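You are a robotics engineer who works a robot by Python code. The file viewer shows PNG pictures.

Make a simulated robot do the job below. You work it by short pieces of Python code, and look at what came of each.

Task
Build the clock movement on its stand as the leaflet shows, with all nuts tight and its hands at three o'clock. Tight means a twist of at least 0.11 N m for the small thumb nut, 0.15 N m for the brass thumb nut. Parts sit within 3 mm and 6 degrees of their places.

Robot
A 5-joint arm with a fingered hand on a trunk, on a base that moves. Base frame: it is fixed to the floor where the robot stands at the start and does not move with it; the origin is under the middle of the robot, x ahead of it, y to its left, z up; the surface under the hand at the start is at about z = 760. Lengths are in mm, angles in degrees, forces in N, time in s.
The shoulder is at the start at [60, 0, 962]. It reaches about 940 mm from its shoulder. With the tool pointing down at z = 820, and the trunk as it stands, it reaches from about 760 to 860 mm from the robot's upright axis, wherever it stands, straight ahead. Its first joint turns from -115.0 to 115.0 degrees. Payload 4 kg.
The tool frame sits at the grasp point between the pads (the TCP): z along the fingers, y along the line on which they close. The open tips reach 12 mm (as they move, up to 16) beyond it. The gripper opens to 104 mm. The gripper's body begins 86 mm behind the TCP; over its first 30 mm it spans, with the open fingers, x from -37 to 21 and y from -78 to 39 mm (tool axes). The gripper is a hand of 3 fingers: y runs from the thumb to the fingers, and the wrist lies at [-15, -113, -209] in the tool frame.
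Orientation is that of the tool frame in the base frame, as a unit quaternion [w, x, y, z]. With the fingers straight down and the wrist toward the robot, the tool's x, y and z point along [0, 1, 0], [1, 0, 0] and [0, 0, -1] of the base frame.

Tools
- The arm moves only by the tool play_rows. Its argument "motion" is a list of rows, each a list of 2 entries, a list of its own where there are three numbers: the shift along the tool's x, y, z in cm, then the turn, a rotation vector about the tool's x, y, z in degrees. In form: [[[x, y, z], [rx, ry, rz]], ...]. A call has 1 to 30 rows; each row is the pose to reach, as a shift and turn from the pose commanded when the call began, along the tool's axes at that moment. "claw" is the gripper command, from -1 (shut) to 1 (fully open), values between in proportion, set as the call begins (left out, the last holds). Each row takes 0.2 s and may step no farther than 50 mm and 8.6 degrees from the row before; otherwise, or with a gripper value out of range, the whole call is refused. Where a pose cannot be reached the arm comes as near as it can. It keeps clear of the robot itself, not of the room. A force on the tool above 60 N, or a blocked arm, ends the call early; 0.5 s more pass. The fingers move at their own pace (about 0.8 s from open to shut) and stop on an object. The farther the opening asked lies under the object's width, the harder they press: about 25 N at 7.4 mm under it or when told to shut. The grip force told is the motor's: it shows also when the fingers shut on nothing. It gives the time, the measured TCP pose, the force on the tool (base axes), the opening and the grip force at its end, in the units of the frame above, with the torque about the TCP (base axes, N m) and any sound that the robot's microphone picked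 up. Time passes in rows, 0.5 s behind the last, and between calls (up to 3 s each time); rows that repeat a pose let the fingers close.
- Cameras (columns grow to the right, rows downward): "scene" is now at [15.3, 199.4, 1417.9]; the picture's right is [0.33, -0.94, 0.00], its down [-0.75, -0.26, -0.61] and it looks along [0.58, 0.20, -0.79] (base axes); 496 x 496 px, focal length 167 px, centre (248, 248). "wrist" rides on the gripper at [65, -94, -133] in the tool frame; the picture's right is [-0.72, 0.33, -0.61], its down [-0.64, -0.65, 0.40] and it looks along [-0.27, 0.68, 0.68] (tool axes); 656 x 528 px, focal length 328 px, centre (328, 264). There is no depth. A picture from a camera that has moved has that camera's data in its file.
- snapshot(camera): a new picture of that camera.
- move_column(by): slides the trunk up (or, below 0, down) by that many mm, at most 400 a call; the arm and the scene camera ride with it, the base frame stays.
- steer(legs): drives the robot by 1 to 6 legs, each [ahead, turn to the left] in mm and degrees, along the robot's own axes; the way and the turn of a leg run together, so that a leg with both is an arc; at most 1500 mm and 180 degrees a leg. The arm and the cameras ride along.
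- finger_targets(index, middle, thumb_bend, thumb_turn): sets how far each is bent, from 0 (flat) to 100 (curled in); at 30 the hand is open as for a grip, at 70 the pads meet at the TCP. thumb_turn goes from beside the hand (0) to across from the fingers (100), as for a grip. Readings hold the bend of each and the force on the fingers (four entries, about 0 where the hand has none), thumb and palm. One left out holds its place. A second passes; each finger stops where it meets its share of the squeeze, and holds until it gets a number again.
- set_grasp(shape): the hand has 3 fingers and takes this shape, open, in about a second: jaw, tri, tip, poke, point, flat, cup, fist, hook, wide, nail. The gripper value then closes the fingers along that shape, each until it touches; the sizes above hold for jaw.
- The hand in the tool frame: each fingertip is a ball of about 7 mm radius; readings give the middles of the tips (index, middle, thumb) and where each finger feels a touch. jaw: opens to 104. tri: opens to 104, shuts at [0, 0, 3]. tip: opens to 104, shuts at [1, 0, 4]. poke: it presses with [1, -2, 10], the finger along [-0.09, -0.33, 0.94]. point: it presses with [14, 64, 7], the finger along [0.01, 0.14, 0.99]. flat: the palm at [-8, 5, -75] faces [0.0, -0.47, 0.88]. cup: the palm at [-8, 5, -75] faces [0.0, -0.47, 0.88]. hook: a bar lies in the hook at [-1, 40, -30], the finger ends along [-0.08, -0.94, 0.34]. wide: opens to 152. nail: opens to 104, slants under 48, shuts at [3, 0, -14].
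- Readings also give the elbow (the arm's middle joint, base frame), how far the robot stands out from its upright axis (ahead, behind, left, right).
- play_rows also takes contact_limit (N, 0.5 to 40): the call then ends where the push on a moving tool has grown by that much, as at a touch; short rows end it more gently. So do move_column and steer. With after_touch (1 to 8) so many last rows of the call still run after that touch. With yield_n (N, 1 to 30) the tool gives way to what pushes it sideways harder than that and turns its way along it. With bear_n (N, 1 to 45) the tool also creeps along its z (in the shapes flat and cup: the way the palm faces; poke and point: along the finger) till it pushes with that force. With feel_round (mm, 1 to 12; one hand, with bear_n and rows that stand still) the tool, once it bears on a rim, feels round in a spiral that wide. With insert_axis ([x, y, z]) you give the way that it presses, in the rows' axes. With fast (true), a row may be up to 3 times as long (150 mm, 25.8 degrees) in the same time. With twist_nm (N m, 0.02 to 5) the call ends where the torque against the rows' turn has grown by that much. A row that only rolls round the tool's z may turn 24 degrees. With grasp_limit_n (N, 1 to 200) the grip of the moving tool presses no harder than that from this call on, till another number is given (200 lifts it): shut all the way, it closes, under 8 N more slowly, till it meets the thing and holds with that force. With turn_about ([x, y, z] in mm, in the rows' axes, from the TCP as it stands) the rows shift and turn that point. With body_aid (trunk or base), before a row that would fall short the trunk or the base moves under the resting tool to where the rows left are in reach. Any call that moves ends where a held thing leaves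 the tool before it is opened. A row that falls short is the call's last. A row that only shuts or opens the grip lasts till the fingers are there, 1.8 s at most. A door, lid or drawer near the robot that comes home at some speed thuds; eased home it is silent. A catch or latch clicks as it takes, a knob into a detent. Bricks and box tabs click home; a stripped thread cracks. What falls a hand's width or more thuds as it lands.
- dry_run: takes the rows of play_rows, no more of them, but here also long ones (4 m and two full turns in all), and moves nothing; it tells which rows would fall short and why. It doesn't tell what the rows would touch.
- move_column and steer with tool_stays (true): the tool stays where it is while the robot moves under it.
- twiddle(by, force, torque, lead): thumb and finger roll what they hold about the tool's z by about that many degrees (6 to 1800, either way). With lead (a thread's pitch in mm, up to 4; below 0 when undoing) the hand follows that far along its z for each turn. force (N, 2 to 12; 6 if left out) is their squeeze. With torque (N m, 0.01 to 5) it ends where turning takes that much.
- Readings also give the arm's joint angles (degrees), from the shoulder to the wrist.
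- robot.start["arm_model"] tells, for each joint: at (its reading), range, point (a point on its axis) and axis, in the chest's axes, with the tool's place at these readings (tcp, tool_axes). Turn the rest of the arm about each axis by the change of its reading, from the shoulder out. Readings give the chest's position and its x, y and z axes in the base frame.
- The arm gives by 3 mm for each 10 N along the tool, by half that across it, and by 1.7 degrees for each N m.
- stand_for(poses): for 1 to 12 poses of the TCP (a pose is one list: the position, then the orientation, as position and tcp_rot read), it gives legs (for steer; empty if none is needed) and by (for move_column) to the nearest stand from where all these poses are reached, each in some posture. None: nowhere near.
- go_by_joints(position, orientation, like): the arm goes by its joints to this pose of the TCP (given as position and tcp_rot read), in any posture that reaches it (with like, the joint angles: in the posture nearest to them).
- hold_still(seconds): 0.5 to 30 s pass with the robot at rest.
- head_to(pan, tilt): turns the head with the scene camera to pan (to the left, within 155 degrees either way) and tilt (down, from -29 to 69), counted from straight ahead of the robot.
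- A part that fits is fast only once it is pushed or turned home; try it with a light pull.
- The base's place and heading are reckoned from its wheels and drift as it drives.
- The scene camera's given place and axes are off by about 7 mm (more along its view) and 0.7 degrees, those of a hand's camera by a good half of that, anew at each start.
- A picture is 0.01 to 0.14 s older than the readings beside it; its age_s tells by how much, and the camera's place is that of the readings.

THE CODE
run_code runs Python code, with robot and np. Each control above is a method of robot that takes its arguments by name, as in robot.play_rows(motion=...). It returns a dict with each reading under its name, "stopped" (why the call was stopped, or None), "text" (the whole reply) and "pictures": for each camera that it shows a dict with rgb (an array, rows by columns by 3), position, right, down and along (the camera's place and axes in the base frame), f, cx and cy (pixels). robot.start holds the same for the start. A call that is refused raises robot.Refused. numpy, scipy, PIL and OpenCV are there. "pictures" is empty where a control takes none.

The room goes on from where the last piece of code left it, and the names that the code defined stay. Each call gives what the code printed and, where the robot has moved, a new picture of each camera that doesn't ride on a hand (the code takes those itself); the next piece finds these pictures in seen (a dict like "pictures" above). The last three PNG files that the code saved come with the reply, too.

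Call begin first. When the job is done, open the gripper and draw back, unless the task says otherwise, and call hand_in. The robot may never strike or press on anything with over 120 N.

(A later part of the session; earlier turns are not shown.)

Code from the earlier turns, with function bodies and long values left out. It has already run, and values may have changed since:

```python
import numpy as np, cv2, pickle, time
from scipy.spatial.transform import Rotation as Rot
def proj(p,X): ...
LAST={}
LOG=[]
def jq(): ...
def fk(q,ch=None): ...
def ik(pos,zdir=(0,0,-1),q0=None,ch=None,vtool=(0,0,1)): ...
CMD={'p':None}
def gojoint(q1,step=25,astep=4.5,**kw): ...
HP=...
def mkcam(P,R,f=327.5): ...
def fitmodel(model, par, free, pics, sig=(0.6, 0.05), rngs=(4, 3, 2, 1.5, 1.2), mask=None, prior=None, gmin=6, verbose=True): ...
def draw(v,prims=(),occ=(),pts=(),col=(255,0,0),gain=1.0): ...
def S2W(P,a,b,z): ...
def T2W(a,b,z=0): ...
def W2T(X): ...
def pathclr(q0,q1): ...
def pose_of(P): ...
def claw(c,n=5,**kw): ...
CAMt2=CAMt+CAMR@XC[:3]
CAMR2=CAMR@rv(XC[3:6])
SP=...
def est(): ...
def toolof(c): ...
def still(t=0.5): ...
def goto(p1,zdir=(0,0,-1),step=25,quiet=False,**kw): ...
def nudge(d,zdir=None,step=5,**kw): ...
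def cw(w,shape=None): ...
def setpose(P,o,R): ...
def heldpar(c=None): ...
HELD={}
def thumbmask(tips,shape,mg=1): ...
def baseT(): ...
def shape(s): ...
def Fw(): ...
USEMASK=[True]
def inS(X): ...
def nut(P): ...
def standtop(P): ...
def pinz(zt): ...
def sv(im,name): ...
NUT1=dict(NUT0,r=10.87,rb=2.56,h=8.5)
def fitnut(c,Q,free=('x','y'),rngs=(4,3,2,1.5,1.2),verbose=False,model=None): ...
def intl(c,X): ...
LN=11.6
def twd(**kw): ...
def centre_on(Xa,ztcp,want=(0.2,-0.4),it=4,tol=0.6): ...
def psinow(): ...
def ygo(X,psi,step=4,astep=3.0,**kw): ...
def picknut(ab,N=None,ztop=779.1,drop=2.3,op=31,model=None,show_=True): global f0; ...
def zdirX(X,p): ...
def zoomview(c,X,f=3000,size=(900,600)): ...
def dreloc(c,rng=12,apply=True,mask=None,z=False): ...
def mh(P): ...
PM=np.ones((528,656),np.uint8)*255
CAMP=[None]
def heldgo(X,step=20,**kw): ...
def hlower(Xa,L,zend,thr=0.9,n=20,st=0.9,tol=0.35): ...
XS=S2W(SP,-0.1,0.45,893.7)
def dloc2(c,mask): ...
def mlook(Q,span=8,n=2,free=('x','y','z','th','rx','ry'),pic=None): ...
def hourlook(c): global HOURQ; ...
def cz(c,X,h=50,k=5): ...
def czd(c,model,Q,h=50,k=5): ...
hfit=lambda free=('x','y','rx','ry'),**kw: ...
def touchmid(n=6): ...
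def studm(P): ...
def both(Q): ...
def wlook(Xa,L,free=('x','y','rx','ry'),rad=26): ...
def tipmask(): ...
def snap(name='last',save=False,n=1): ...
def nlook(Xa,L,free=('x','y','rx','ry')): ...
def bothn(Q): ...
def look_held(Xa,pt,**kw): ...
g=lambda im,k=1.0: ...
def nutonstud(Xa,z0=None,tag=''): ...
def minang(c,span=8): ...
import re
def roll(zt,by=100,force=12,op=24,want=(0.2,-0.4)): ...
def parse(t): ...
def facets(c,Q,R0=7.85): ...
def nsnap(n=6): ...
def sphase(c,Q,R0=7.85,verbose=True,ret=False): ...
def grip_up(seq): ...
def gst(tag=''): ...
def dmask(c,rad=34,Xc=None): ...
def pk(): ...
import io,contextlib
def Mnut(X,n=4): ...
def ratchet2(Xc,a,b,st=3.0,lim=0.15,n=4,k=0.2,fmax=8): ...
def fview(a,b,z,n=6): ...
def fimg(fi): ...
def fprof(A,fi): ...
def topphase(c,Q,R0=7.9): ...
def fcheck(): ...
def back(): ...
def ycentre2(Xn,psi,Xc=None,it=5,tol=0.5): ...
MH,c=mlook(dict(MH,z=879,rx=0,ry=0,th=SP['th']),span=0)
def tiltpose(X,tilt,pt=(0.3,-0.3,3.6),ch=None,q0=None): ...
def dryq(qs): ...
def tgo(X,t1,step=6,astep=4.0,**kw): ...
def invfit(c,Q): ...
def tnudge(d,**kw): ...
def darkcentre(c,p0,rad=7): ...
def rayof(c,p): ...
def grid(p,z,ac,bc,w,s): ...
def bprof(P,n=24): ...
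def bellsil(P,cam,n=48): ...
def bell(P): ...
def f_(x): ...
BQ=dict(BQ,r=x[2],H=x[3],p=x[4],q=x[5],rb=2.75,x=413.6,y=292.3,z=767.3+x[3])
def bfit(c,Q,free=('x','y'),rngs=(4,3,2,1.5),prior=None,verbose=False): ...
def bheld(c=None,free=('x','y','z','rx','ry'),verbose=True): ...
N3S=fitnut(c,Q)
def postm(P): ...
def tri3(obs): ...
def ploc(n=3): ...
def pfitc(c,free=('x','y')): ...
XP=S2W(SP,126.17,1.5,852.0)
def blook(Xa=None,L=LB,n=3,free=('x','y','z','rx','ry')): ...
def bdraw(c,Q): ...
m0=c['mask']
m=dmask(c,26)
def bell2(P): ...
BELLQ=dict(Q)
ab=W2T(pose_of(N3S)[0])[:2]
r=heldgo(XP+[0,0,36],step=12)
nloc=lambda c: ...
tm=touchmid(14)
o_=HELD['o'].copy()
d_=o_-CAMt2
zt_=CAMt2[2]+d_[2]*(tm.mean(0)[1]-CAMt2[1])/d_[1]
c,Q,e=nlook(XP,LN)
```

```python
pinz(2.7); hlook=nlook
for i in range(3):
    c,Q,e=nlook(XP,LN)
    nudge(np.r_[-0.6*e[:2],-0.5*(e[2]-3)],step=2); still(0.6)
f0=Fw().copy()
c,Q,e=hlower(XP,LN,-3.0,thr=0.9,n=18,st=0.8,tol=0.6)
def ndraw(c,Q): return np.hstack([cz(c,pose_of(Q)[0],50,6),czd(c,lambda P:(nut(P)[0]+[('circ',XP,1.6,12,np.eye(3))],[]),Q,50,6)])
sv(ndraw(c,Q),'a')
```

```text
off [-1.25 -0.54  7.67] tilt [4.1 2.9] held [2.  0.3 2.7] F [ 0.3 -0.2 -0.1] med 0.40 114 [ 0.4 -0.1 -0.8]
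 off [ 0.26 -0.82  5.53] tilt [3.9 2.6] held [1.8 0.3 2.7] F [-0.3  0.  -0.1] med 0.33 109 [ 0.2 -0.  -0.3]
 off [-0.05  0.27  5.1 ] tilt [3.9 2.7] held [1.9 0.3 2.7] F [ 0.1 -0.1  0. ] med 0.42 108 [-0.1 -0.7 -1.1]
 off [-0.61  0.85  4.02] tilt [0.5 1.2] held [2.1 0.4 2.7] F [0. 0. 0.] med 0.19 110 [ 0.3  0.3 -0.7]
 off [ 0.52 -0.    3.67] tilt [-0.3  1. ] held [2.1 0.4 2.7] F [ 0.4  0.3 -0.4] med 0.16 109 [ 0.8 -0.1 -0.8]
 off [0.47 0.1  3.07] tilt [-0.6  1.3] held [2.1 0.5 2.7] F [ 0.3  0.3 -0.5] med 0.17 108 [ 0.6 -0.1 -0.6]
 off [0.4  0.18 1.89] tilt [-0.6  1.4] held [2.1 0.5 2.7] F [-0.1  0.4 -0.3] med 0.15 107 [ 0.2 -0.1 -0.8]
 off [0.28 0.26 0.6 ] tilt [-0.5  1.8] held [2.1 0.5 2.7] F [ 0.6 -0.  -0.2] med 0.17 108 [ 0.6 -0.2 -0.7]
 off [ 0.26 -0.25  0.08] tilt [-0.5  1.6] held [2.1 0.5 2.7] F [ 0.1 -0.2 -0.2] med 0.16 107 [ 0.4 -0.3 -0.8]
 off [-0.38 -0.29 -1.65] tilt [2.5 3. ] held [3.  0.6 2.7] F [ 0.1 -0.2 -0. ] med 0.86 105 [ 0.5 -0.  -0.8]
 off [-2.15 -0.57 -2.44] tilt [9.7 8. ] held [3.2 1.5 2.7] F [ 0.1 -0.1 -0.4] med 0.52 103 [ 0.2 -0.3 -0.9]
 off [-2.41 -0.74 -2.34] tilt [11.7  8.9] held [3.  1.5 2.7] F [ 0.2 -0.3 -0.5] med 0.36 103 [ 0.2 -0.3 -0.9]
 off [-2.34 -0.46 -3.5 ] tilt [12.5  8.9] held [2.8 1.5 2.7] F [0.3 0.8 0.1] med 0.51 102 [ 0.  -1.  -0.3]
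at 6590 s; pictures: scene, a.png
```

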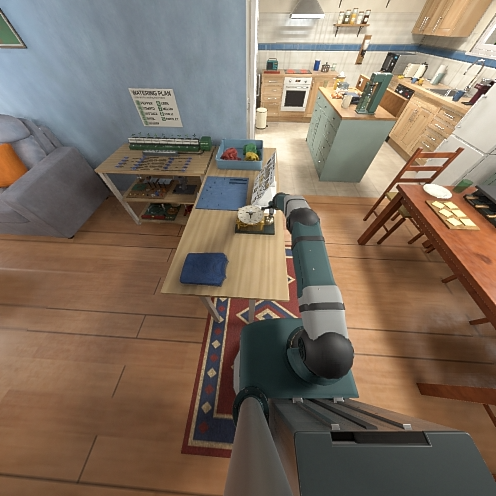

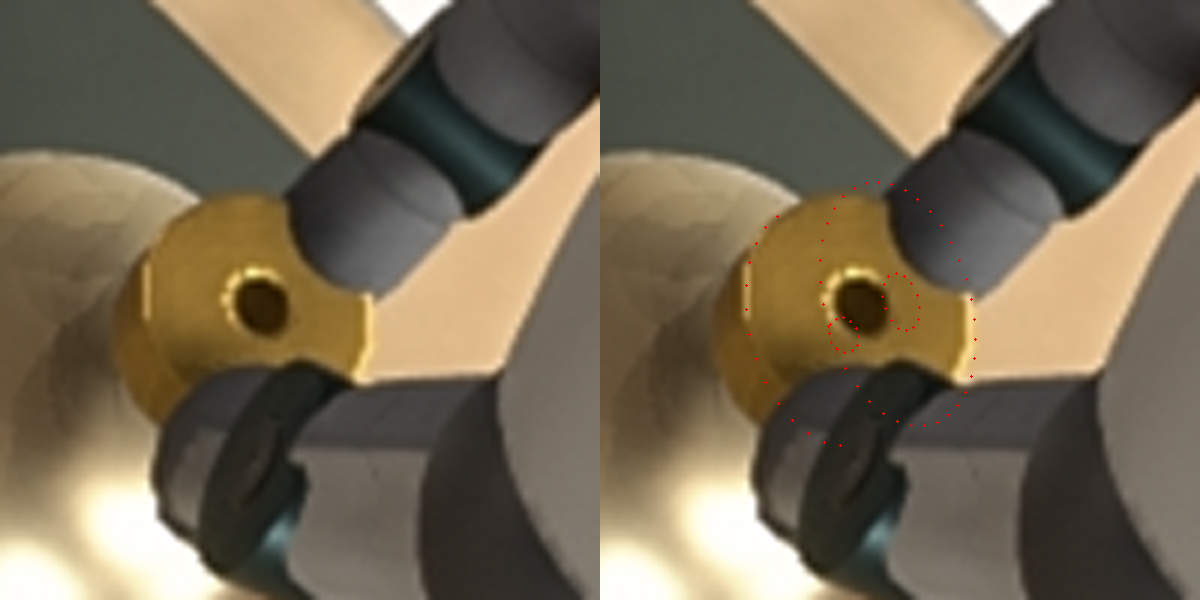

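```python
gst()
c=nloc(snap(n=4))
def nmulti(c):
    P,R=toolof(c)[:2]; m=c['mask'].copy(); p=proj(c,P); k=np.zeros_like(m); cv2.circle(k,(int(p[0])-6,int(p[1])),32,255,-1)
    m=m|(k&thumbmask(LAST['fingertips'],'tip'))
    cc=mkcam(CAMt2,CAMR2); t=np.array(LAST['fingertips'][0]); uu=proj(cc,t+[0,3,-5]); cv2.circle(m,(int(uu[0]),int(uu[1])),15,0,-1)
    c2=dict(c,mask=m); out=[]
    for x0 in (2,4.5):
      for ty in (0,15,30):
        for tx_ in (-10,5):
          Rh=Rot.from_rotvec(np.radians([tx_,-ty,0])).as_matrix()@np.diag([1.,-1,-1])
          Q=setpose(HELD['par'],P+R@np.array([x0,0,3.5]),R@Rh)
          try: Q,_=fitmodel(nut,Q,['x','y','z','rx','ry'],[c2],sig=None,rngs=(5,4,3,2,1.5,1.2),gmin=4,prior=dict(x=3,y=3,z=1.0,rx=12,ry=12),verbose=False)
          except Exception: continue
          n=sum(len(a[1]) for a in fitmodel.data); out.append((n*(1-fitmodel.med),n,fitmodel.med,Q))
    out.sort(key=lambda t:-t[0])
    for s,n,md,Q in out[:4]:
        o,Rq=pose_of(Q); print(n,'%.2f'%md,'tool',intl(c,o).round(1),'N tool',np.degrees(np.arcsin((R.T@Rq[:,2])[:2])).round(0),'bottom off',W2T(o-Rq[:,2]*LN-XP).round(1),'top off',W2T(o-XP).round(1))
    return out[0][3]
Q=nmulti(c); sv(ndraw(c,Q),'a')
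```

```text
w 13.7 g 3.2 F [0.1 0.8 0.1] ff 2.0 0.0 1.7 tips [[1.8, 12.3, 3.4], [-8.4, -1.7, -52.8], [0.7, -12.5, 1.7]] touch [[1.1, 8.7, 3.7], None, [0.3, -8.8, 1.9]] 
43 0.13 tool [ 5.6 -0.7  3.8] N tool [16.  1.] bottom off [ 0.9 -1.  -4.6] top off [-2.4 -1.1  6.6]
44 0.15 tool [ 5.7 -1.   3.5] N tool [15.  1.] bottom off [ 0.6 -1.3 -4.3] top off [-2.5 -1.4  6.9]
43 0.13 tool [ 5.6 -0.7  3.8] N tool [16.  2.] bottom off [ 0.9 -1.1 -4.5] top off [-2.4 -1.1  6.6]
43 0.14 tool [ 5.5 -0.7  3.9] N tool [16.  1.] bottom off [ 0.9 -0.9 -4.6] top off [-2.4 -1.   6.5]
at 6590 s; pictures: a.png
```

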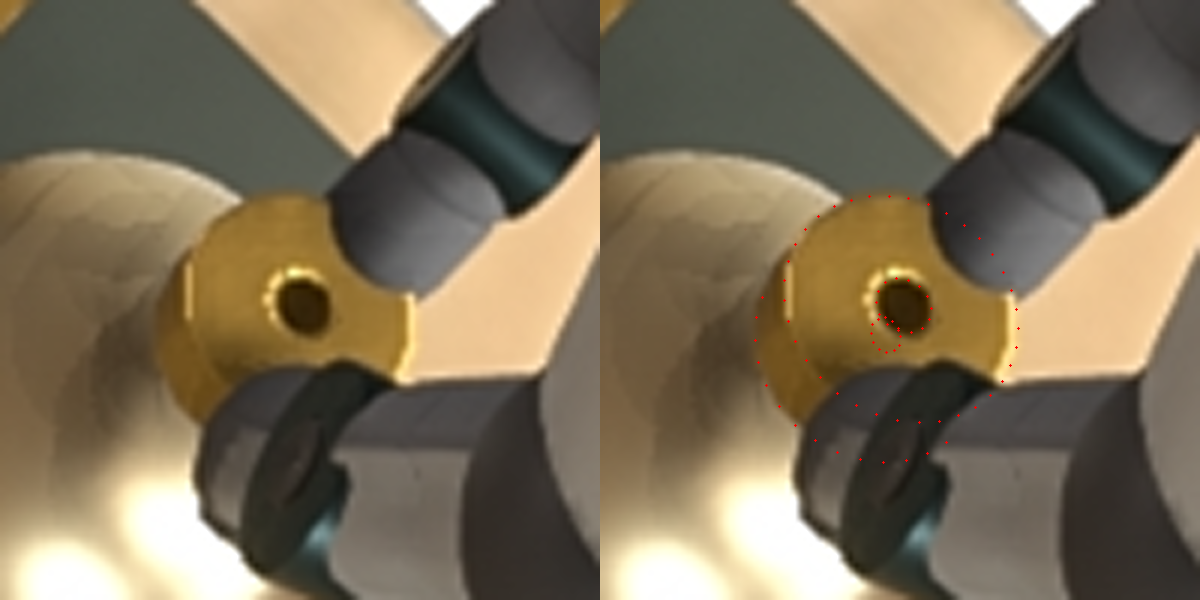

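```python
claw(cw(32),6); HELD['on']=False; still(1.2); gst()
c=snap(n=4); m0=c['mask']; dloc2(c,dmask(c,26)); c['mask']=m0
NCUR=dict(NUT1,rx=0,ry=0,th=0)
best=None
for z0 in (853,856,859):
    Q=fitnut(c,dict(NCUR,x=XP[0],y=XP[1],z=z0),free=('z',)); n=len(fitmodel.data[0][1]); print(z0,round(Q['z'],2),round(fitmodel.med,2),n)
    if best is None or n*(1-fitmodel.med)>best[0]: best=(n*(1-fitmodel.med),Q)
Q=best[1]; sv(ndraw(c,Q),'a')
```

```text
w 34.6 g 0.0 F [-0.  -0.1 -0.1] ff 0.0 0.0 0.1 tips [[1.6, 22.8, 4.1], [-7.7, -2.8, -46.7], [0.1, -23.5, 2.9]] touch None 
853 851.34 0.26 60
856 851.34 0.26 60
859 860.06 0.25 23
at 6593 s; pictures: scene, a.png
```

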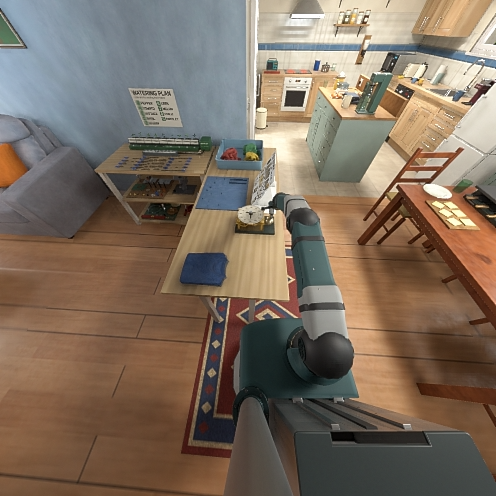

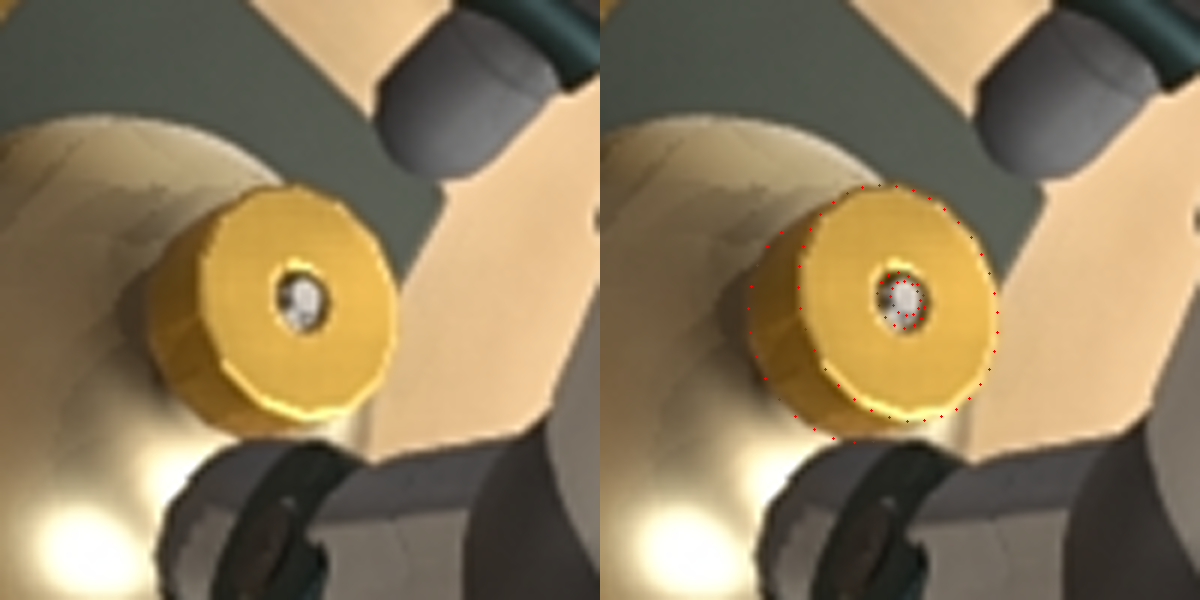

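```python
def nutonstud(Xa,z0=None,tag=''):
    c=snap(n=2); zt=z0 or nutonstud.z
    Q=dict(NCUR,x=Xa[0],y=Xa[1],z=zt)
    m=dmask(c,30); m0=c['mask']
    dloc2(c,m); c['mask']=m0
    Q=fitnut(c,Q,free=('z',),rngs=(3,2,1.5,1.2)); Q2=fitnut(c,Q,free=('x','y'),rngs=(1.5,1.2))
    nutonstud.z=Q['z']; o=intl(c,pose_of(Q)[0])
    print(tag,'nut top %.2f'%Q['z'],'resid',W2T(pose_of(Q2)[0]-pose_of(Q)[0])[:2].round(2),'in tool',o.round(2),'med %.2f'%fitmodel.med,'F',Fw().round(1))
    return c,Q,o
nutonstud.z=851.3
claw(cw(29),4)
c,Q,o=centre_on(XP,851.3+2.0,it=5)
r=twd(by=400,force=6,lead=0.8)
still(0.5); c,Q,o=nutonstud(XP)
sv(ndraw(c,Q),'a')
```

```text
nut top 851.29 resid [-0.12  0.08] in tool [ 3.03  0.21 11.  ] med 0.28 F [-0.   0.1  0.1]
 nut top 851.20 resid [-0.15  0.03] in tool [-0.49  0.03  2.9 ] med 0.27 F [ 0.1 -0.5  0.1]
 nut top 851.22 resid [-0.03 -0.01] in tool [0.81 0.08 1.54] med 0.24 F [0.2 0.  0.2]
 nut top 851.37 resid [-0.21  0.11] in tool [-0.2  -1.24  2.1 ] med 0.25 F [-0.   0.   0.2]
 nut top 851.35 resid [-0.21  0.05] in tool [-0.25 -0.2   2.01] med 0.26 F [0.3 0.1 0.3]
twiddle {'by': 400, 'force': 6, 'lead': 0.8} -> ['ft_force: [-0.4, 0.4, 0.3]', 'moment: [0.0, 0.02, -0.01]', 'grip_width: 20.3', 'fingers rolled: 400.0', 'strokes: 11'] t 24.8
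 nut top 850.15 resid [-0.24  0.1 ] in tool [-0.27 -0.4   2.27] med 0.21 F [-0.1 -0.1 -0. ]
at 6625 s; pictures: scene, a.png
```

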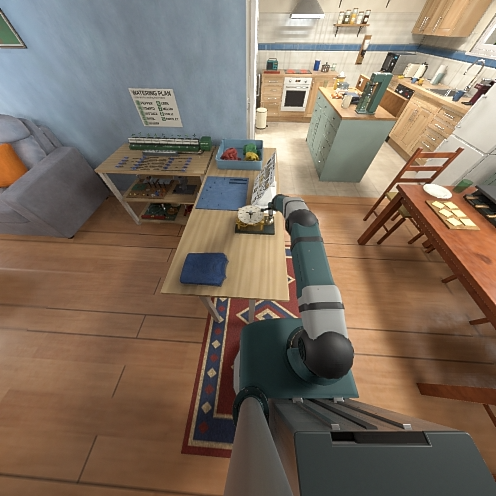

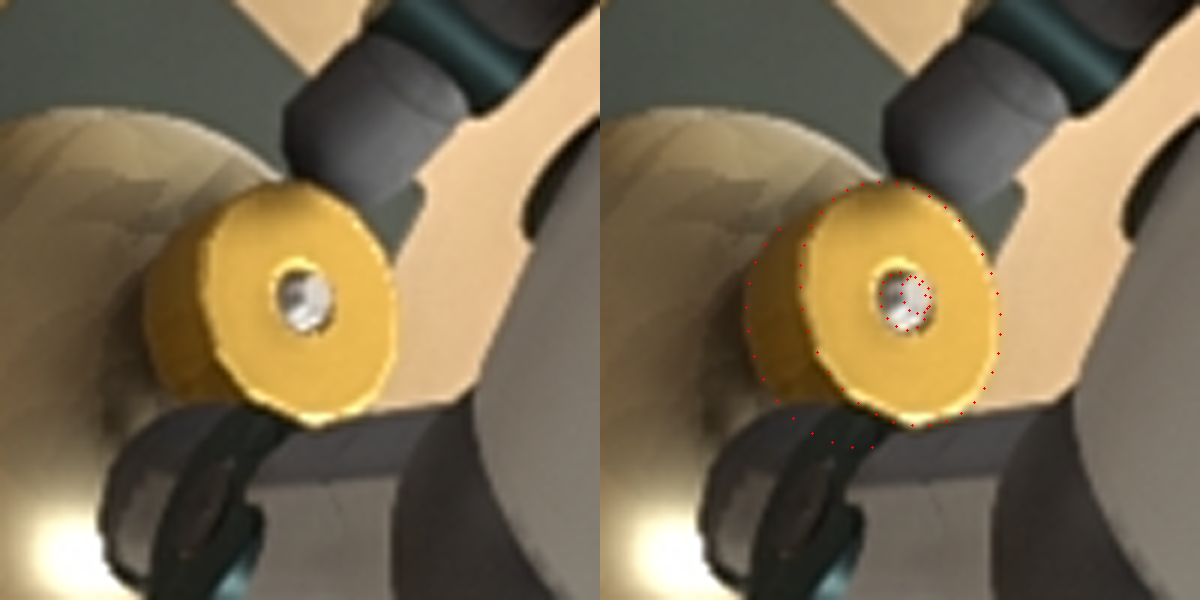

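```python
r=twd(by=900,force=6,lead=0.8)
still(0.5); c,Q,o=nutonstud(XP)
sv(ndraw(c,Q),'a'); sv(c['rgb'],'b')
```

```text
twiddle {'by': 900, 'force': 6, 'lead': 0.8} -> ['ft_force: [-0.9, 0.0, -0.2]', 'moment: [-0.01, -0.03, -0.04]', 'grip_width: 24.8', 'fingers rolled: 457.0', 'strokes: 11', 'stopped: it turns too hard, or the strokes slip, at about 0.14 N m'] t 24.4
 nut top 849.01 resid [-0.14  0.06] in tool [-0.17 -0.18  2.34] med 0.25 F [-0.1  0.2  0. ]
at 6650 s; pictures: scene, a.png, b.png
```

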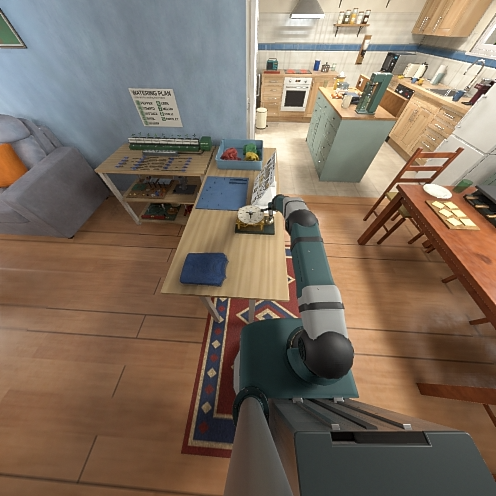

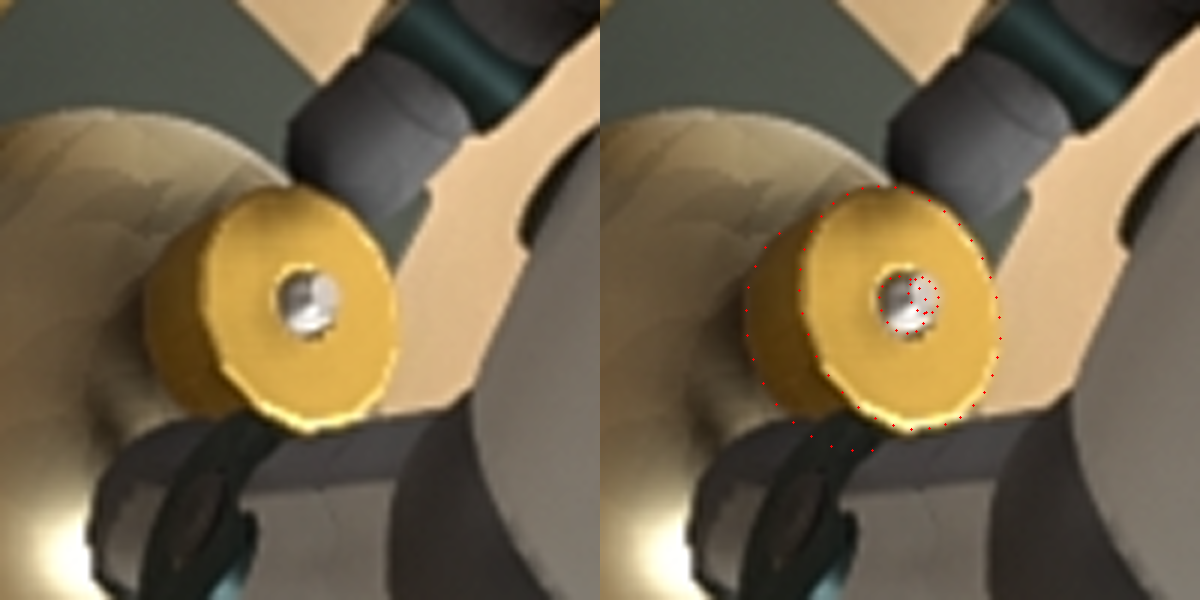

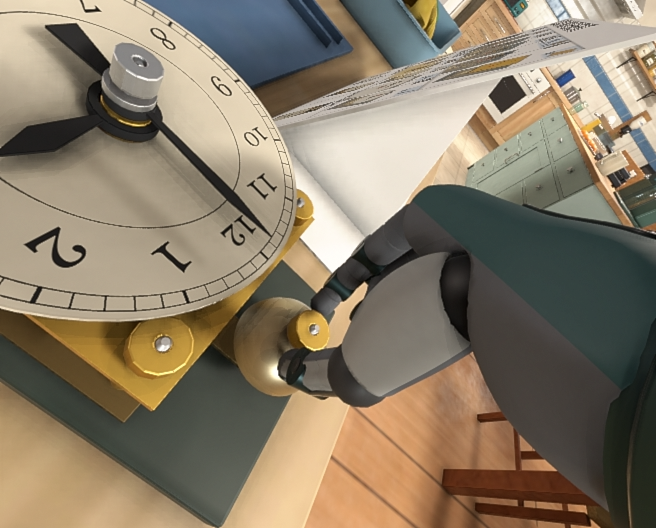

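```python
def roll2(zt,by=100,force=12,op=29,want=(0.4,-0.3)):
    claw(cw(op),3)
    with contextlib.redirect_stdout(io.StringIO()):
        c,Q,o=centre_on(XP,zt,want=want,it=3,tol=0.7)
        r=twd(by=by,force=force)
    m=re.search(r'about ([0-9.]+) N m',r['text']); v_=float(m.group(1)) if m else None
    print('top %.2f'%Q['z'],'in tool',o.round(1),'force',force,'->',v_,r.get('fingers rolled'),r.get('strokes'),r.get('sound',''))
    return v_
vals=[roll2(849+dz,force=f) for dz,f in ((2.4,12),(2.4,12),(3.0,12),(3.0,8),(2.6,12),(3.2,12))]
claw(cw(30),3); still(0.5); c,Q,o=nutonstud(XP); sv(ndraw(c,Q),'a')
```

```text
top 849.04 in tool [-0.2 -0.2  2.3] force 12 -> 0.13 65.0 2 
top 849.04 in tool [-0.2 -0.2  2.3] force 12 -> 0.12 64.0 2 
top 849.00 in tool [-0.2 -0.3  3.2] force 12 -> 0.13 66.0 2 
top 849.07 in tool [ 0.4 -0.2  2.9] force 8 -> 0.11 69.0 2 
top 849.07 in tool [ 0.3 -0.2  2.9] force 12 -> 0.17 67.0 2 
top 849.10 in tool [ 0.3 -0.2  2.9] force 12 -> 0.19 53.0 2 
 nut top 849.03 resid [-0.16  0.07] in tool [-0.17 -0.03  2.8 ] med 0.19 F [ 0.5 -0.   0. ]
at 6708 s; pictures: scene, a.png
```

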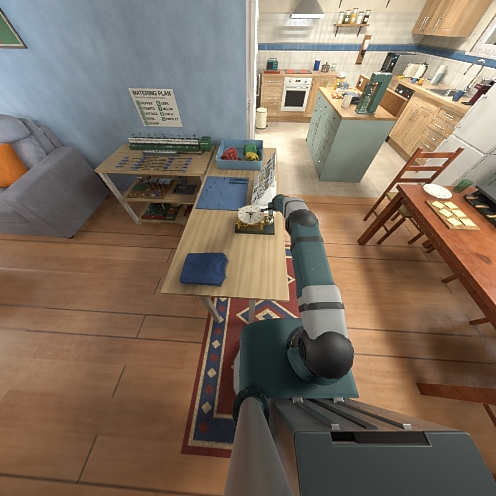

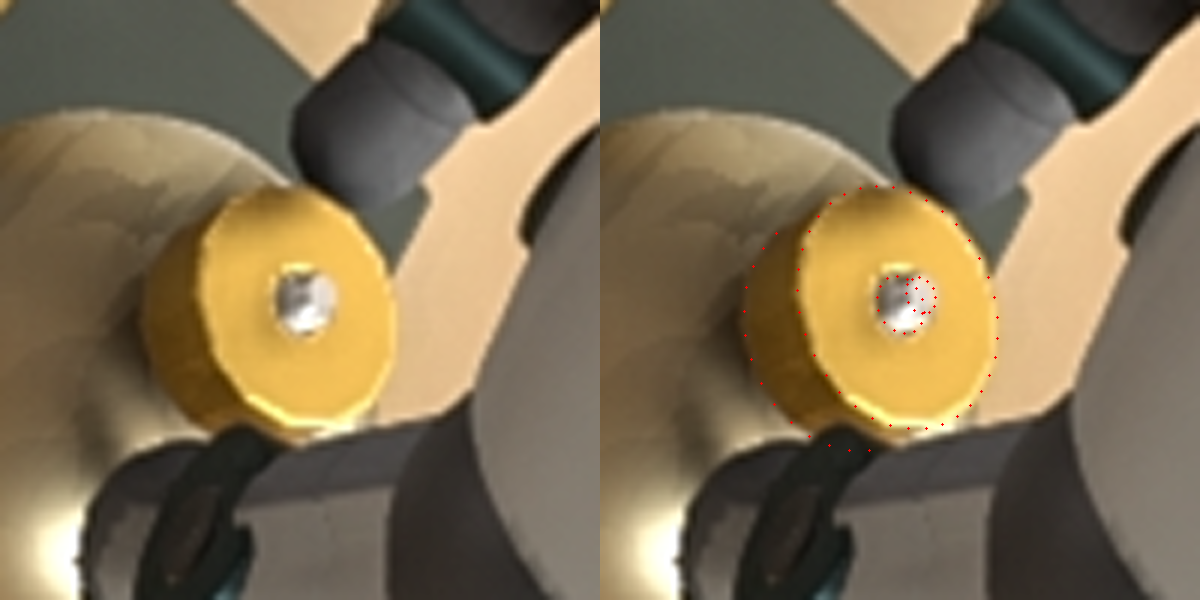

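```python
vals+=[roll2(849+3.0,force=12) for i in range(2)]
def bview():
    claw(cw(31),3); goto(np.r_[est()[0][:2],880],step=6,quiet=True); goto(S2W(SP,165,20,875),step=8,quiet=True); still(0.8)
    c=snap(n=6); m0=c['mask']; dloc2(c,dmask(c,30)); c['mask']=m0
    Q=fitnut(c,dict(NCUR,x=XP[0],y=XP[1],z=849.05),free=('x','y'),rngs=(3,2,1.5,1.2))
    print({k:v_ for k,v_ in topphase(c,Q,10.8).items() if k in (12,14,16)})
    A,fi=facets(c,Q,10.87); print(A[0]); return c,Q,A,fi
S_=[bview()]
goto(np.r_[XP[:2],876],step=8,quiet=True); psi0=psinow(); Xn=np.r_[XP[:2],849.05-2.6]; PP=np.array([0,0.2,3.5])
ygo(Xn+[0,0,14],psi0+6); r=ygo(Xn+[0,0,2],psi0+6,step=3,contact_limit=2); print(r['stopped']); Xc=ycentre2(Xn,psi0+6)
if grip_up((9,13,17)):
    out,_=ratchet2(Xc,6,-12,st=2,lim=0.178,n=3,k=0.12)
claw(cw(31),5,grasp_limit_n=5); CMD['p']=None
ygo(Xn+[0,0,25],psinow(),step=5); S_.append(bview())
sv(np.vstack([np.hstack([cz(c,pose_of(Q)[0]-[0,0,4],30,5),np.vstack([fimg(fi),np.zeros((180,600,3),np.uint8)])]) for c,Q,A,fi in S_]),'a')
```

```text
top 849.03 in tool [-0.1 -0.   2.8] force 12 -> 0.22 48.0 2 
top 849.00 in tool [0.4 0.2 3. ] force 12 -> 0.21 50.0 2 
{12: (np.float64(0.09), np.float64(3.9)), 14: (np.float64(0.14), np.float64(8.8)), 16: (np.float64(0.107), np.float64(12.8))}
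-156.0
None
   centred [-0.38 -0.14  0.29]
  sq 9 9.4 (0.4, -0.2) [-0.5  1.3  0.2] [-0.2, 14.5, 3.9] [0.8, -15.9, 3.3]
  sq 13 12.9 (-1.0, 0.1) [ 0.3  0.9 -0.1] [-0.2, 14.5, 3.9] [0.7, -14.7, 3.4]
  sq 17 17.0 (-0.1, -0.1) [ 0.3  1.6 -0.3] [-0.4, 14.2, 3.8] [0.7, -14.7, 3.4]
dp 4 M 0.010 F [0.4 3.3 0.1] ff 17.3 0.1 14.6 touch [[0.2, 11.4, 4.1], None, [1.5, -10.2, 3.5]] 
dp 2 M -0.011 F [1.7 0.9 0.3] ff 15.4 0.1 15.4 touch [[0.5, 10.8, 4.2], None, [1.4, -9.7, 3.1]] 
dp -0 M -0.000 F [2.4 1.3 0.2] ff 15.3 0.0 15.0 touch [[0.5, 10.8, 2.9], None, [0.3, -10.3, 2.9]] 
dp -2 M 0.041 F [ 2.5  1.8 -0. ] ff 16.6 0.0 16.3 touch [[0.2, 10.2, 4.4], None, [0.9, -9.7, 3.1]] 
dp -4 M 0.051 F [ 3.   0.6 -0.1] ff 15.7 0.0 16.7 touch [[0.8, 9.8, 3.3], None, [0.4, -9.7, 3.4]] 
dp -6 M 0.086 F [2.6 0.8 0. ] ff 15.4 0.0 15.8 touch [[0.8, 9.5, 4.7], None, [0.8, -9.8, 2.3]] 
dp -8 M 0.089 F [3.2 0.6 0.6] ff 15.1 0.1 16.0 touch [[0.9, 9.4, 4.2], None, [0.8, -9.6, 3.4]] 
dp -10 M 0.123 F [ 3.5 -0.5  0.1] ff 14.4 0.1 16.3 touch [[0.1, 9.6, 3.5], None, [1.1, -11.7, 3.0]] 
dp -12 M 0.128 F [ 4.  -0.   0.5] ff 14.6 0.0 16.4 touch [[1.1, 8.7, 4.5], None, [1.3, -10.6, 3.1]] 
{12: (np.float64(0.116), np.float64(1.9)), 14: (np.float64(0.179), np.float64(8.2)), 16: (np.float64(0.144), np.float64(12.8))}
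-155.0
at 6770 s; pictures: scene, a.png
```

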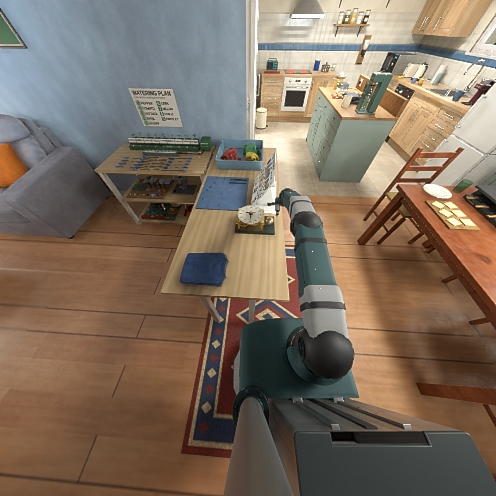

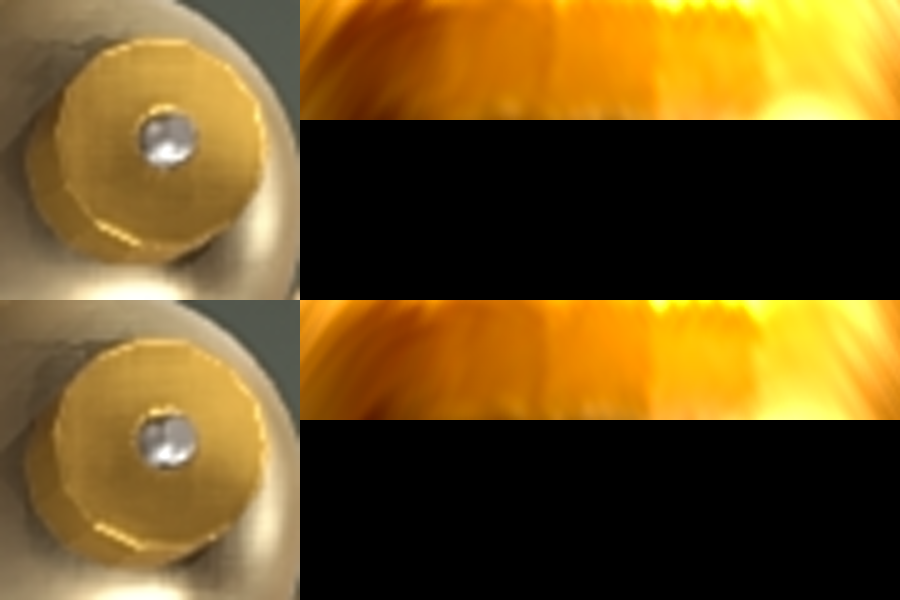

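```python
goto(np.r_[XP[:2],876],step=8,quiet=True)
ygo(Xn+[0,0,14],psi0+8); r=ygo(Xn+[0,0,2],psi0+8,step=3,contact_limit=2); print(r['stopped']); Xc=ycentre2(Xn,psi0+8,Xc)
if grip_up((9,13,18)):
    out,_=ratchet2(Xc,8,-22,st=2.5,lim=0.175,n=3,k=0.15)
claw(cw(31),5,grasp_limit_n=5); CMD['p']=None
ygo(Xn+[0,0,25],psinow(),step=5); S_.append(bview())
sv(np.vstack([np.hstack([cz(c,pose_of(Q)[0]-[0,0,4],30,5),np.vstack([fimg(fi),np.zeros((180,600,3),np.uint8)])]) for c,Q,A,fi in S_[-2:]]),'a')
```

```text
None
   centred [-0.02 -0.02  0.2 ]
  sq 9 8.8 (0.1, 0.2) [-0.6  1.3 -0.2] [-0.5, 15.4, 4.1] [-0.3, -16.1, 3.0]
  sq 13 5.9 (0.0, 0.1) [-0.3  1.   0.2] [0.7, 14.9, 4.9] [-0.3, -16.1, 3.0]
  sq 18 8.2 (-0.3, 0.7) [-0.6  1.4  0. ] [0.1, 14.9, 3.7] [-0.3, -16.1, 3.0]
dp 5 M 0.014 F [-0.4  0.7  0.4] ff 9.8 0.0 9.6 touch [[-0.3, 10.3, 3.5], None, [0.3, -11.2, 3.2]] 
dp 3 M 0.030 F [0.2 0.1 0.3] ff 7.6 0.1 7.5 touch [[2.8, 9.8, 4.6], None, [1.1, -10.5, 3.2]] 
dp 0 M 0.002 F [ 1.2 -0.   0.2] ff 7.3 0.0 8.0 touch [[2.2, 9.6, 4.0], None, [0.0, -10.2, 3.3]] 
dp -2 M 0.001 F [2.4 0.1 0.2] ff 17.1 0.0 17.7 touch [[3.8, 10.1, 4.7], None, [1.9, -11.1, 3.3]] 
dp -5 M 0.039 F [2.9 0.1 0. ] ff 15.4 0.0 16.9 touch [[1.5, 8.9, 4.1], None, [0.6, -10.9, 2.8]] 
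dp -7 M 0.005 F [ 3.5 -0.8 -0.1] ff 14.8 0.0 16.5 touch [[3.6, 9.3, 3.3], None, [2.5, -11.1, 3.8]] 
dp -10 M 0.064 F [ 4.5 -2.3 -0. ] ff 14.7 0.0 18.1 touch [[1.7, 8.2, 3.8], None, [3.5, -11.0, 2.5]] 
dp -12 M 0.116 F [3.9 0.6 0.2] ff 16.4 0.0 17.1 touch [[1.6, 9.4, 4.0], None, [2.7, -9.6, 3.3]] 
dp -15 M 0.082 F [ 5.4  1.  -0.1] ff 16.7 0.0 17.6 touch [[1.8, 9.7, 3.7], None, [2.6, -9.4, 3.1]] 
dp -17 M 0.168 F [ 5.7 -1.1  0. ] ff 15.7 0.0 18.2 touch [[2.3, 10.3, 3.9], None, [2.8, -11.8, 3.1]] 
dp -20 M 0.041 F [10.3 -4.4 -0.2] ff 14.9 0.0 15.3 touch [[4.0, 8.4, 4.3], None, [6.4, -8.9, 2.5]] 
{12: (np.float64(0.068), np.float64(8.9)), 14: (np.float64(0.092), np.float64(14.6)), 16: (np.float64(0.12), np.float64(17.6))}
-157.0
at 6814 s; pictures: scene, a.png
```

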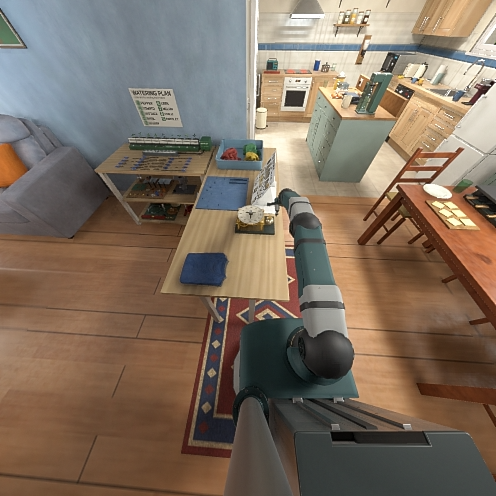

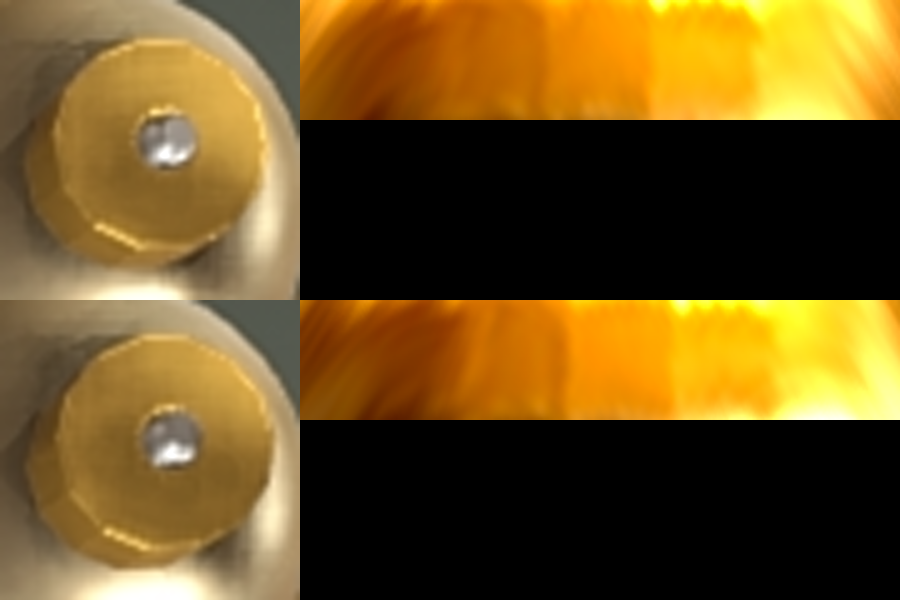

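```python
goto(S2W(SP,150,0,930),step=8,quiet=True); shape('poke'); USEMASK[0]=False
r=goto(S2W(SP,95,-20,950),step=12,quiet=True); still(0.8)
c=snap(n=4); c['mask']=PM; Qd=dreloc(c,rng=8,mask=dmask(c,24)); print(baseT())
MH,c=mlook(dict(MH,z=879,rx=0,ry=0,th=SP['th']),span=0); hourlook(c)
sv(draw(c,*standtop(SP),pts=[XS,XP]),'a')
```

```text
dial [ 860.8 -146.   866.3] yaw 0.07 N [0. 0.] n 211 / 216 med 0.15
shift [1.  1.4 0. ] -0.07
[1087.99 -958.91   94.67]
minute hub [  0.    0.6 879.9] th -1.1 tip [ 77.   -0.9 881.5] N [-1.1 -0.6] med 0.09 122
hour th -87.8 med 0.12
at 6820 s; pictures: scene, a.png
```

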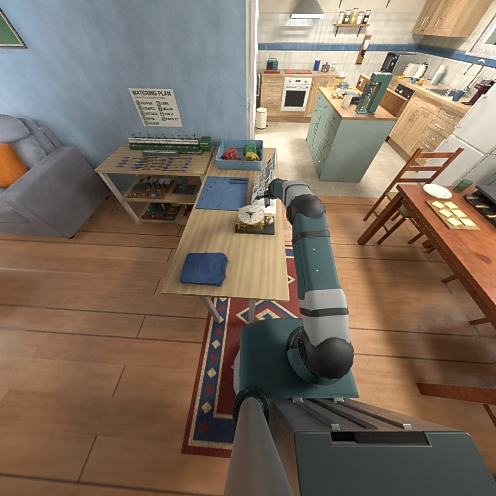

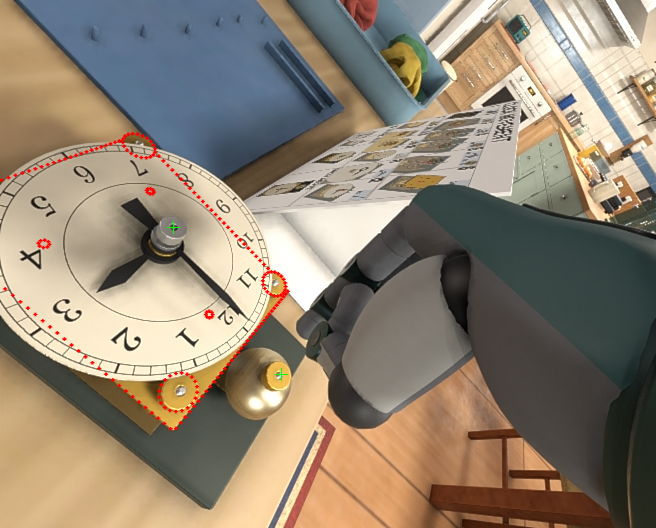

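```python
goto(S2W(SP,135,0,935),step=10,quiet=True); shape('tip'); claw(cw(30),4,grasp_limit_n=5); USEMASK[0]=True
goto(np.r_[XP[:2],885],step=8,quiet=True); goto(np.r_[XP[:2],864],step=5,quiet=True,contact_limit=2.5)
nutonstud.z=849.05
c,Q,o=centre_on(XP,849.05+8,it=3)
vals=[]
for i in range(6):
    vals.append(roll2(849+3.0,force=12))
    if sum((v_ or 0)>=0.195 for v_ in vals)>=2: break
S_.append(bview())
sv(np.vstack([np.hstack([cz(c,pose_of(Q)[0]-[0,0,4],30,5),np.vstack([fimg(fi),np.zeros((180,600,3),np.uint8)])]) for c,Q,A,fi in S_[-3:]]),'a')
```

```text
nut top 848.65 resid [-0.04 -0.03] in tool [ 0.28  1.05 17.21] med 0.28 F [-0.1  0.2  0. ]
 nut top 848.69 resid [-0.11  0.1 ] in tool [0.01 0.03 8.02] med 0.18 F [ 0.1  0.4 -0. ]
top 848.75 in tool [ 0.8 -0.8  3.4] force 12 -> 0.22 48.0 2 
top 848.77 in tool [-0.  -0.6  3.3] force 12 -> 0.21 49.0 2 
{12: (np.float64(0.089), np.float64(5.9)), 14: (np.float64(0.132), np.float64(9.3)), 16: (np.float64(0.094), np.float64(10.8))}
-155.0
at 6854 s; pictures: scene, a.png
```

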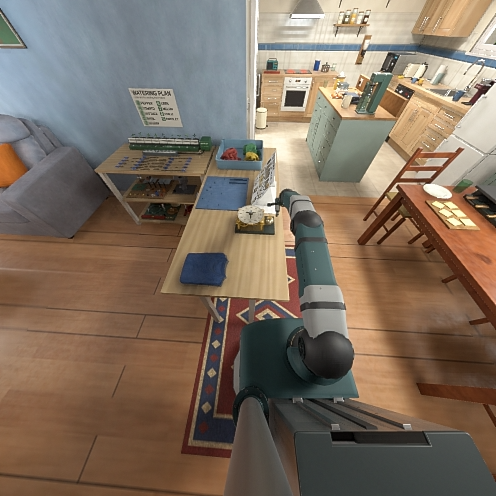

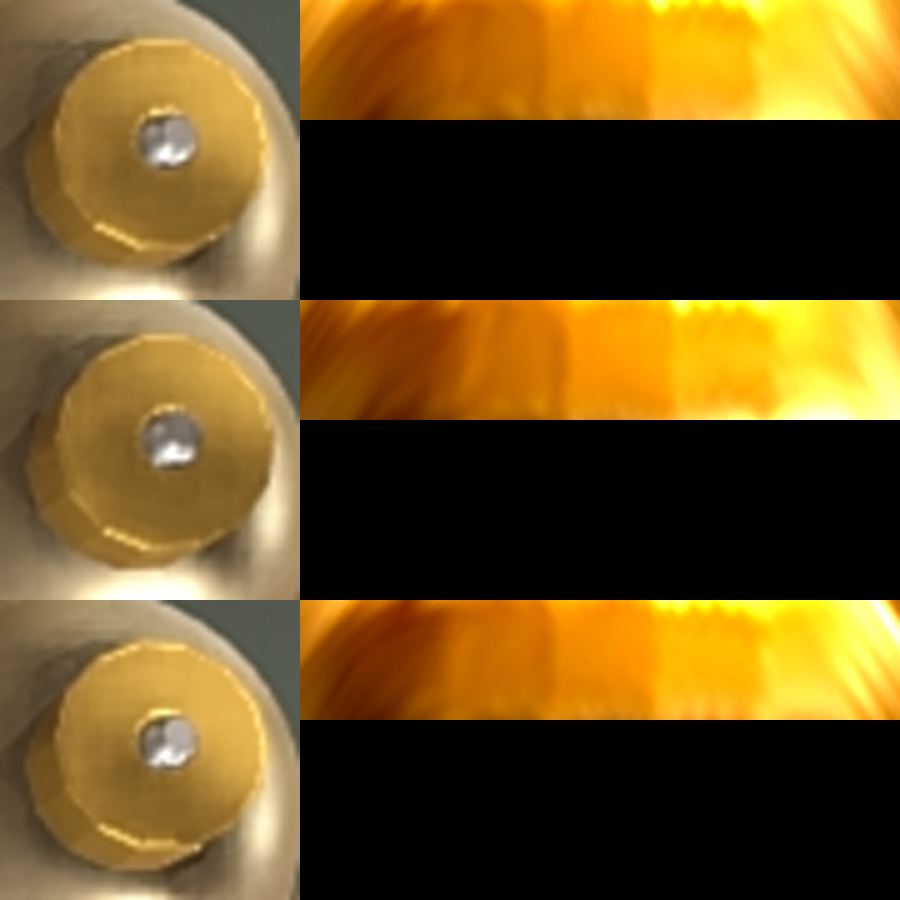

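```python
c,Q,A,fi=S_[-1]
m=c['mask'].copy(); p=proj(c,pose_of(Q)[0]-[0,0,4]); cv2.circle(m,(int(p[0]),int(p[1])),32,0,-1)
CAMP[0]=c['position']; Qb,_=fitmodel(bell2,dict(BELLQ,z=837.5,rx=0,ry=0),['z','rx','ry'],[dict(c,mask=m)],sig=None,rngs=(4,3,2,1.5),gmin=2,verbose=False); print('bell top',round(Qb['z'],1),'tilt',np.degrees(W2T(pose_of(Qb)[1][:,2])[:2]).round(1),fitmodel.med)
goto(S2W(SP,165,0,935),step=10,quiet=True); shape('poke'); USEMASK[0]=False
r=goto(T2W(1000,-330,930),step=15,quiet=True)
X=T2W(960,-340,880); zd=zdirX(X,-35); q,e=ik(X,zd); P,R=fk(q); print(q.round(0),e,W2T(P+R@CAMt2).round(0),round(pathclr(jq(),q)),dryq([q])[:50])
cc=mkcam(P+R@CAMt2,R@CAMR2); print(proj(cc,S2W(SP,20,0,830)))
```

```text
bell top 838.8 tilt [ 0.4 -0. ] 0.0958090990831977
[ -6.  52. 122. -66.   1.] 0.011529835988427514 [ 926. -502.  936.] 59 every row is in reach
fingertips at the last pose,
[248.44 247.  ]
at 6861 s; pictures: scene
```

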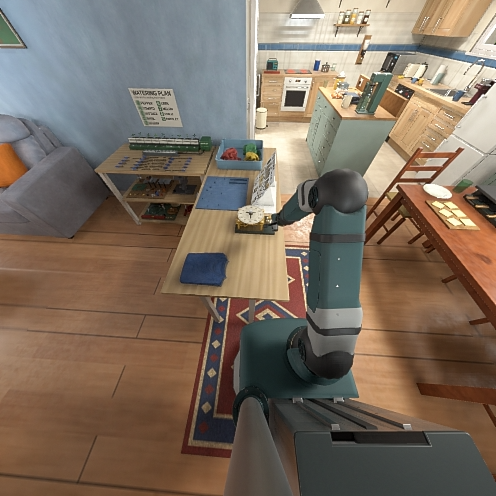

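```python
X=T2W(965,-320,860); zd=zdirX(X,-50); q,e=ik(X,zd); P,R=fk(q); print(q.round(0),round(e,2),W2T(P+R@CAMt2).round(0),round(pathclr(jq(),q)))
H_=W2T(P+HP@R.T); print(H_[:,2].min(),H_[:,1].max()); t_=dryq([q]); print(t_[:50])
if t_.startswith('every') and e<0.5 and H_[:,2].min()>800:
    r=gojoint(q,step=15,contact_limit=4); print(r['stopped']); still(1.0)
    c=snap(n=5); cS=c
    sv(zoomview(c,S2W(SP,30,0,835),f=1350,size=(1300,650))['rgb'],'a')
```

```text
[ -5.  65. 115. -87.   1.] 0.01 [ 931. -491.  875.] 31
832.5519482659463 -289.89956046154686
every row is in reach
fingertips at the last pose,
None
at 6867 s; pictures: scene, a.png
```

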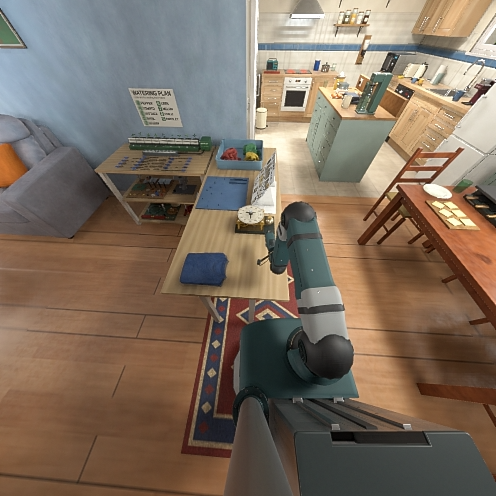

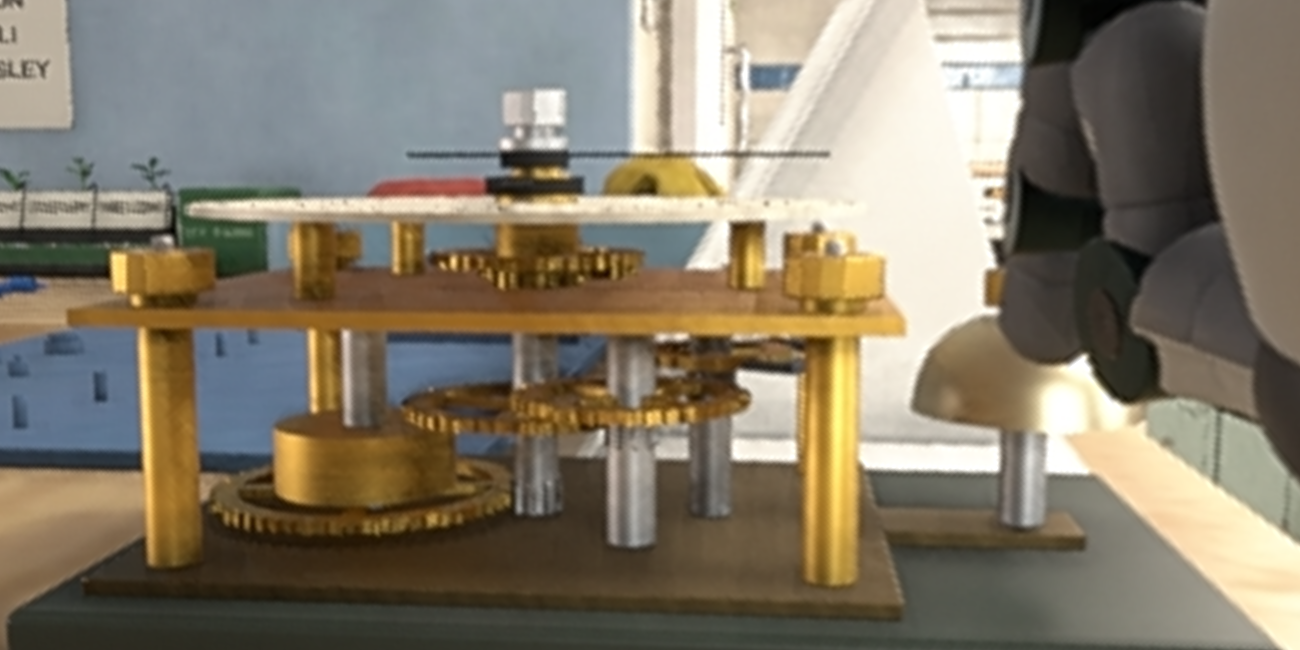

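```python
X=T2W(1035,-260,858); zd=zdirX(X,-50); q,e=ik(X,zd); P,R=fk(q); H_=W2T(P+HP@R.T); print(q.round(0),round(e,2),H_[:,2].min(),H_[:,1].max(),round(pathclr(jq(),q)))
r=gojoint(q,step=12,contact_limit=3); print(r['stopped']); still(1.0)
c=snap(n=5)
sv(zoomview(c,S2W(SP,85,0,840),f=1700,size=(1300,650))['rgb'],'a')
```

```text
[  2.  67. 105. -79.   2.] 0.01 830.1792089786882 -233.2834381099458 8
None
at 6872 s; pictures: scene, a.png
```

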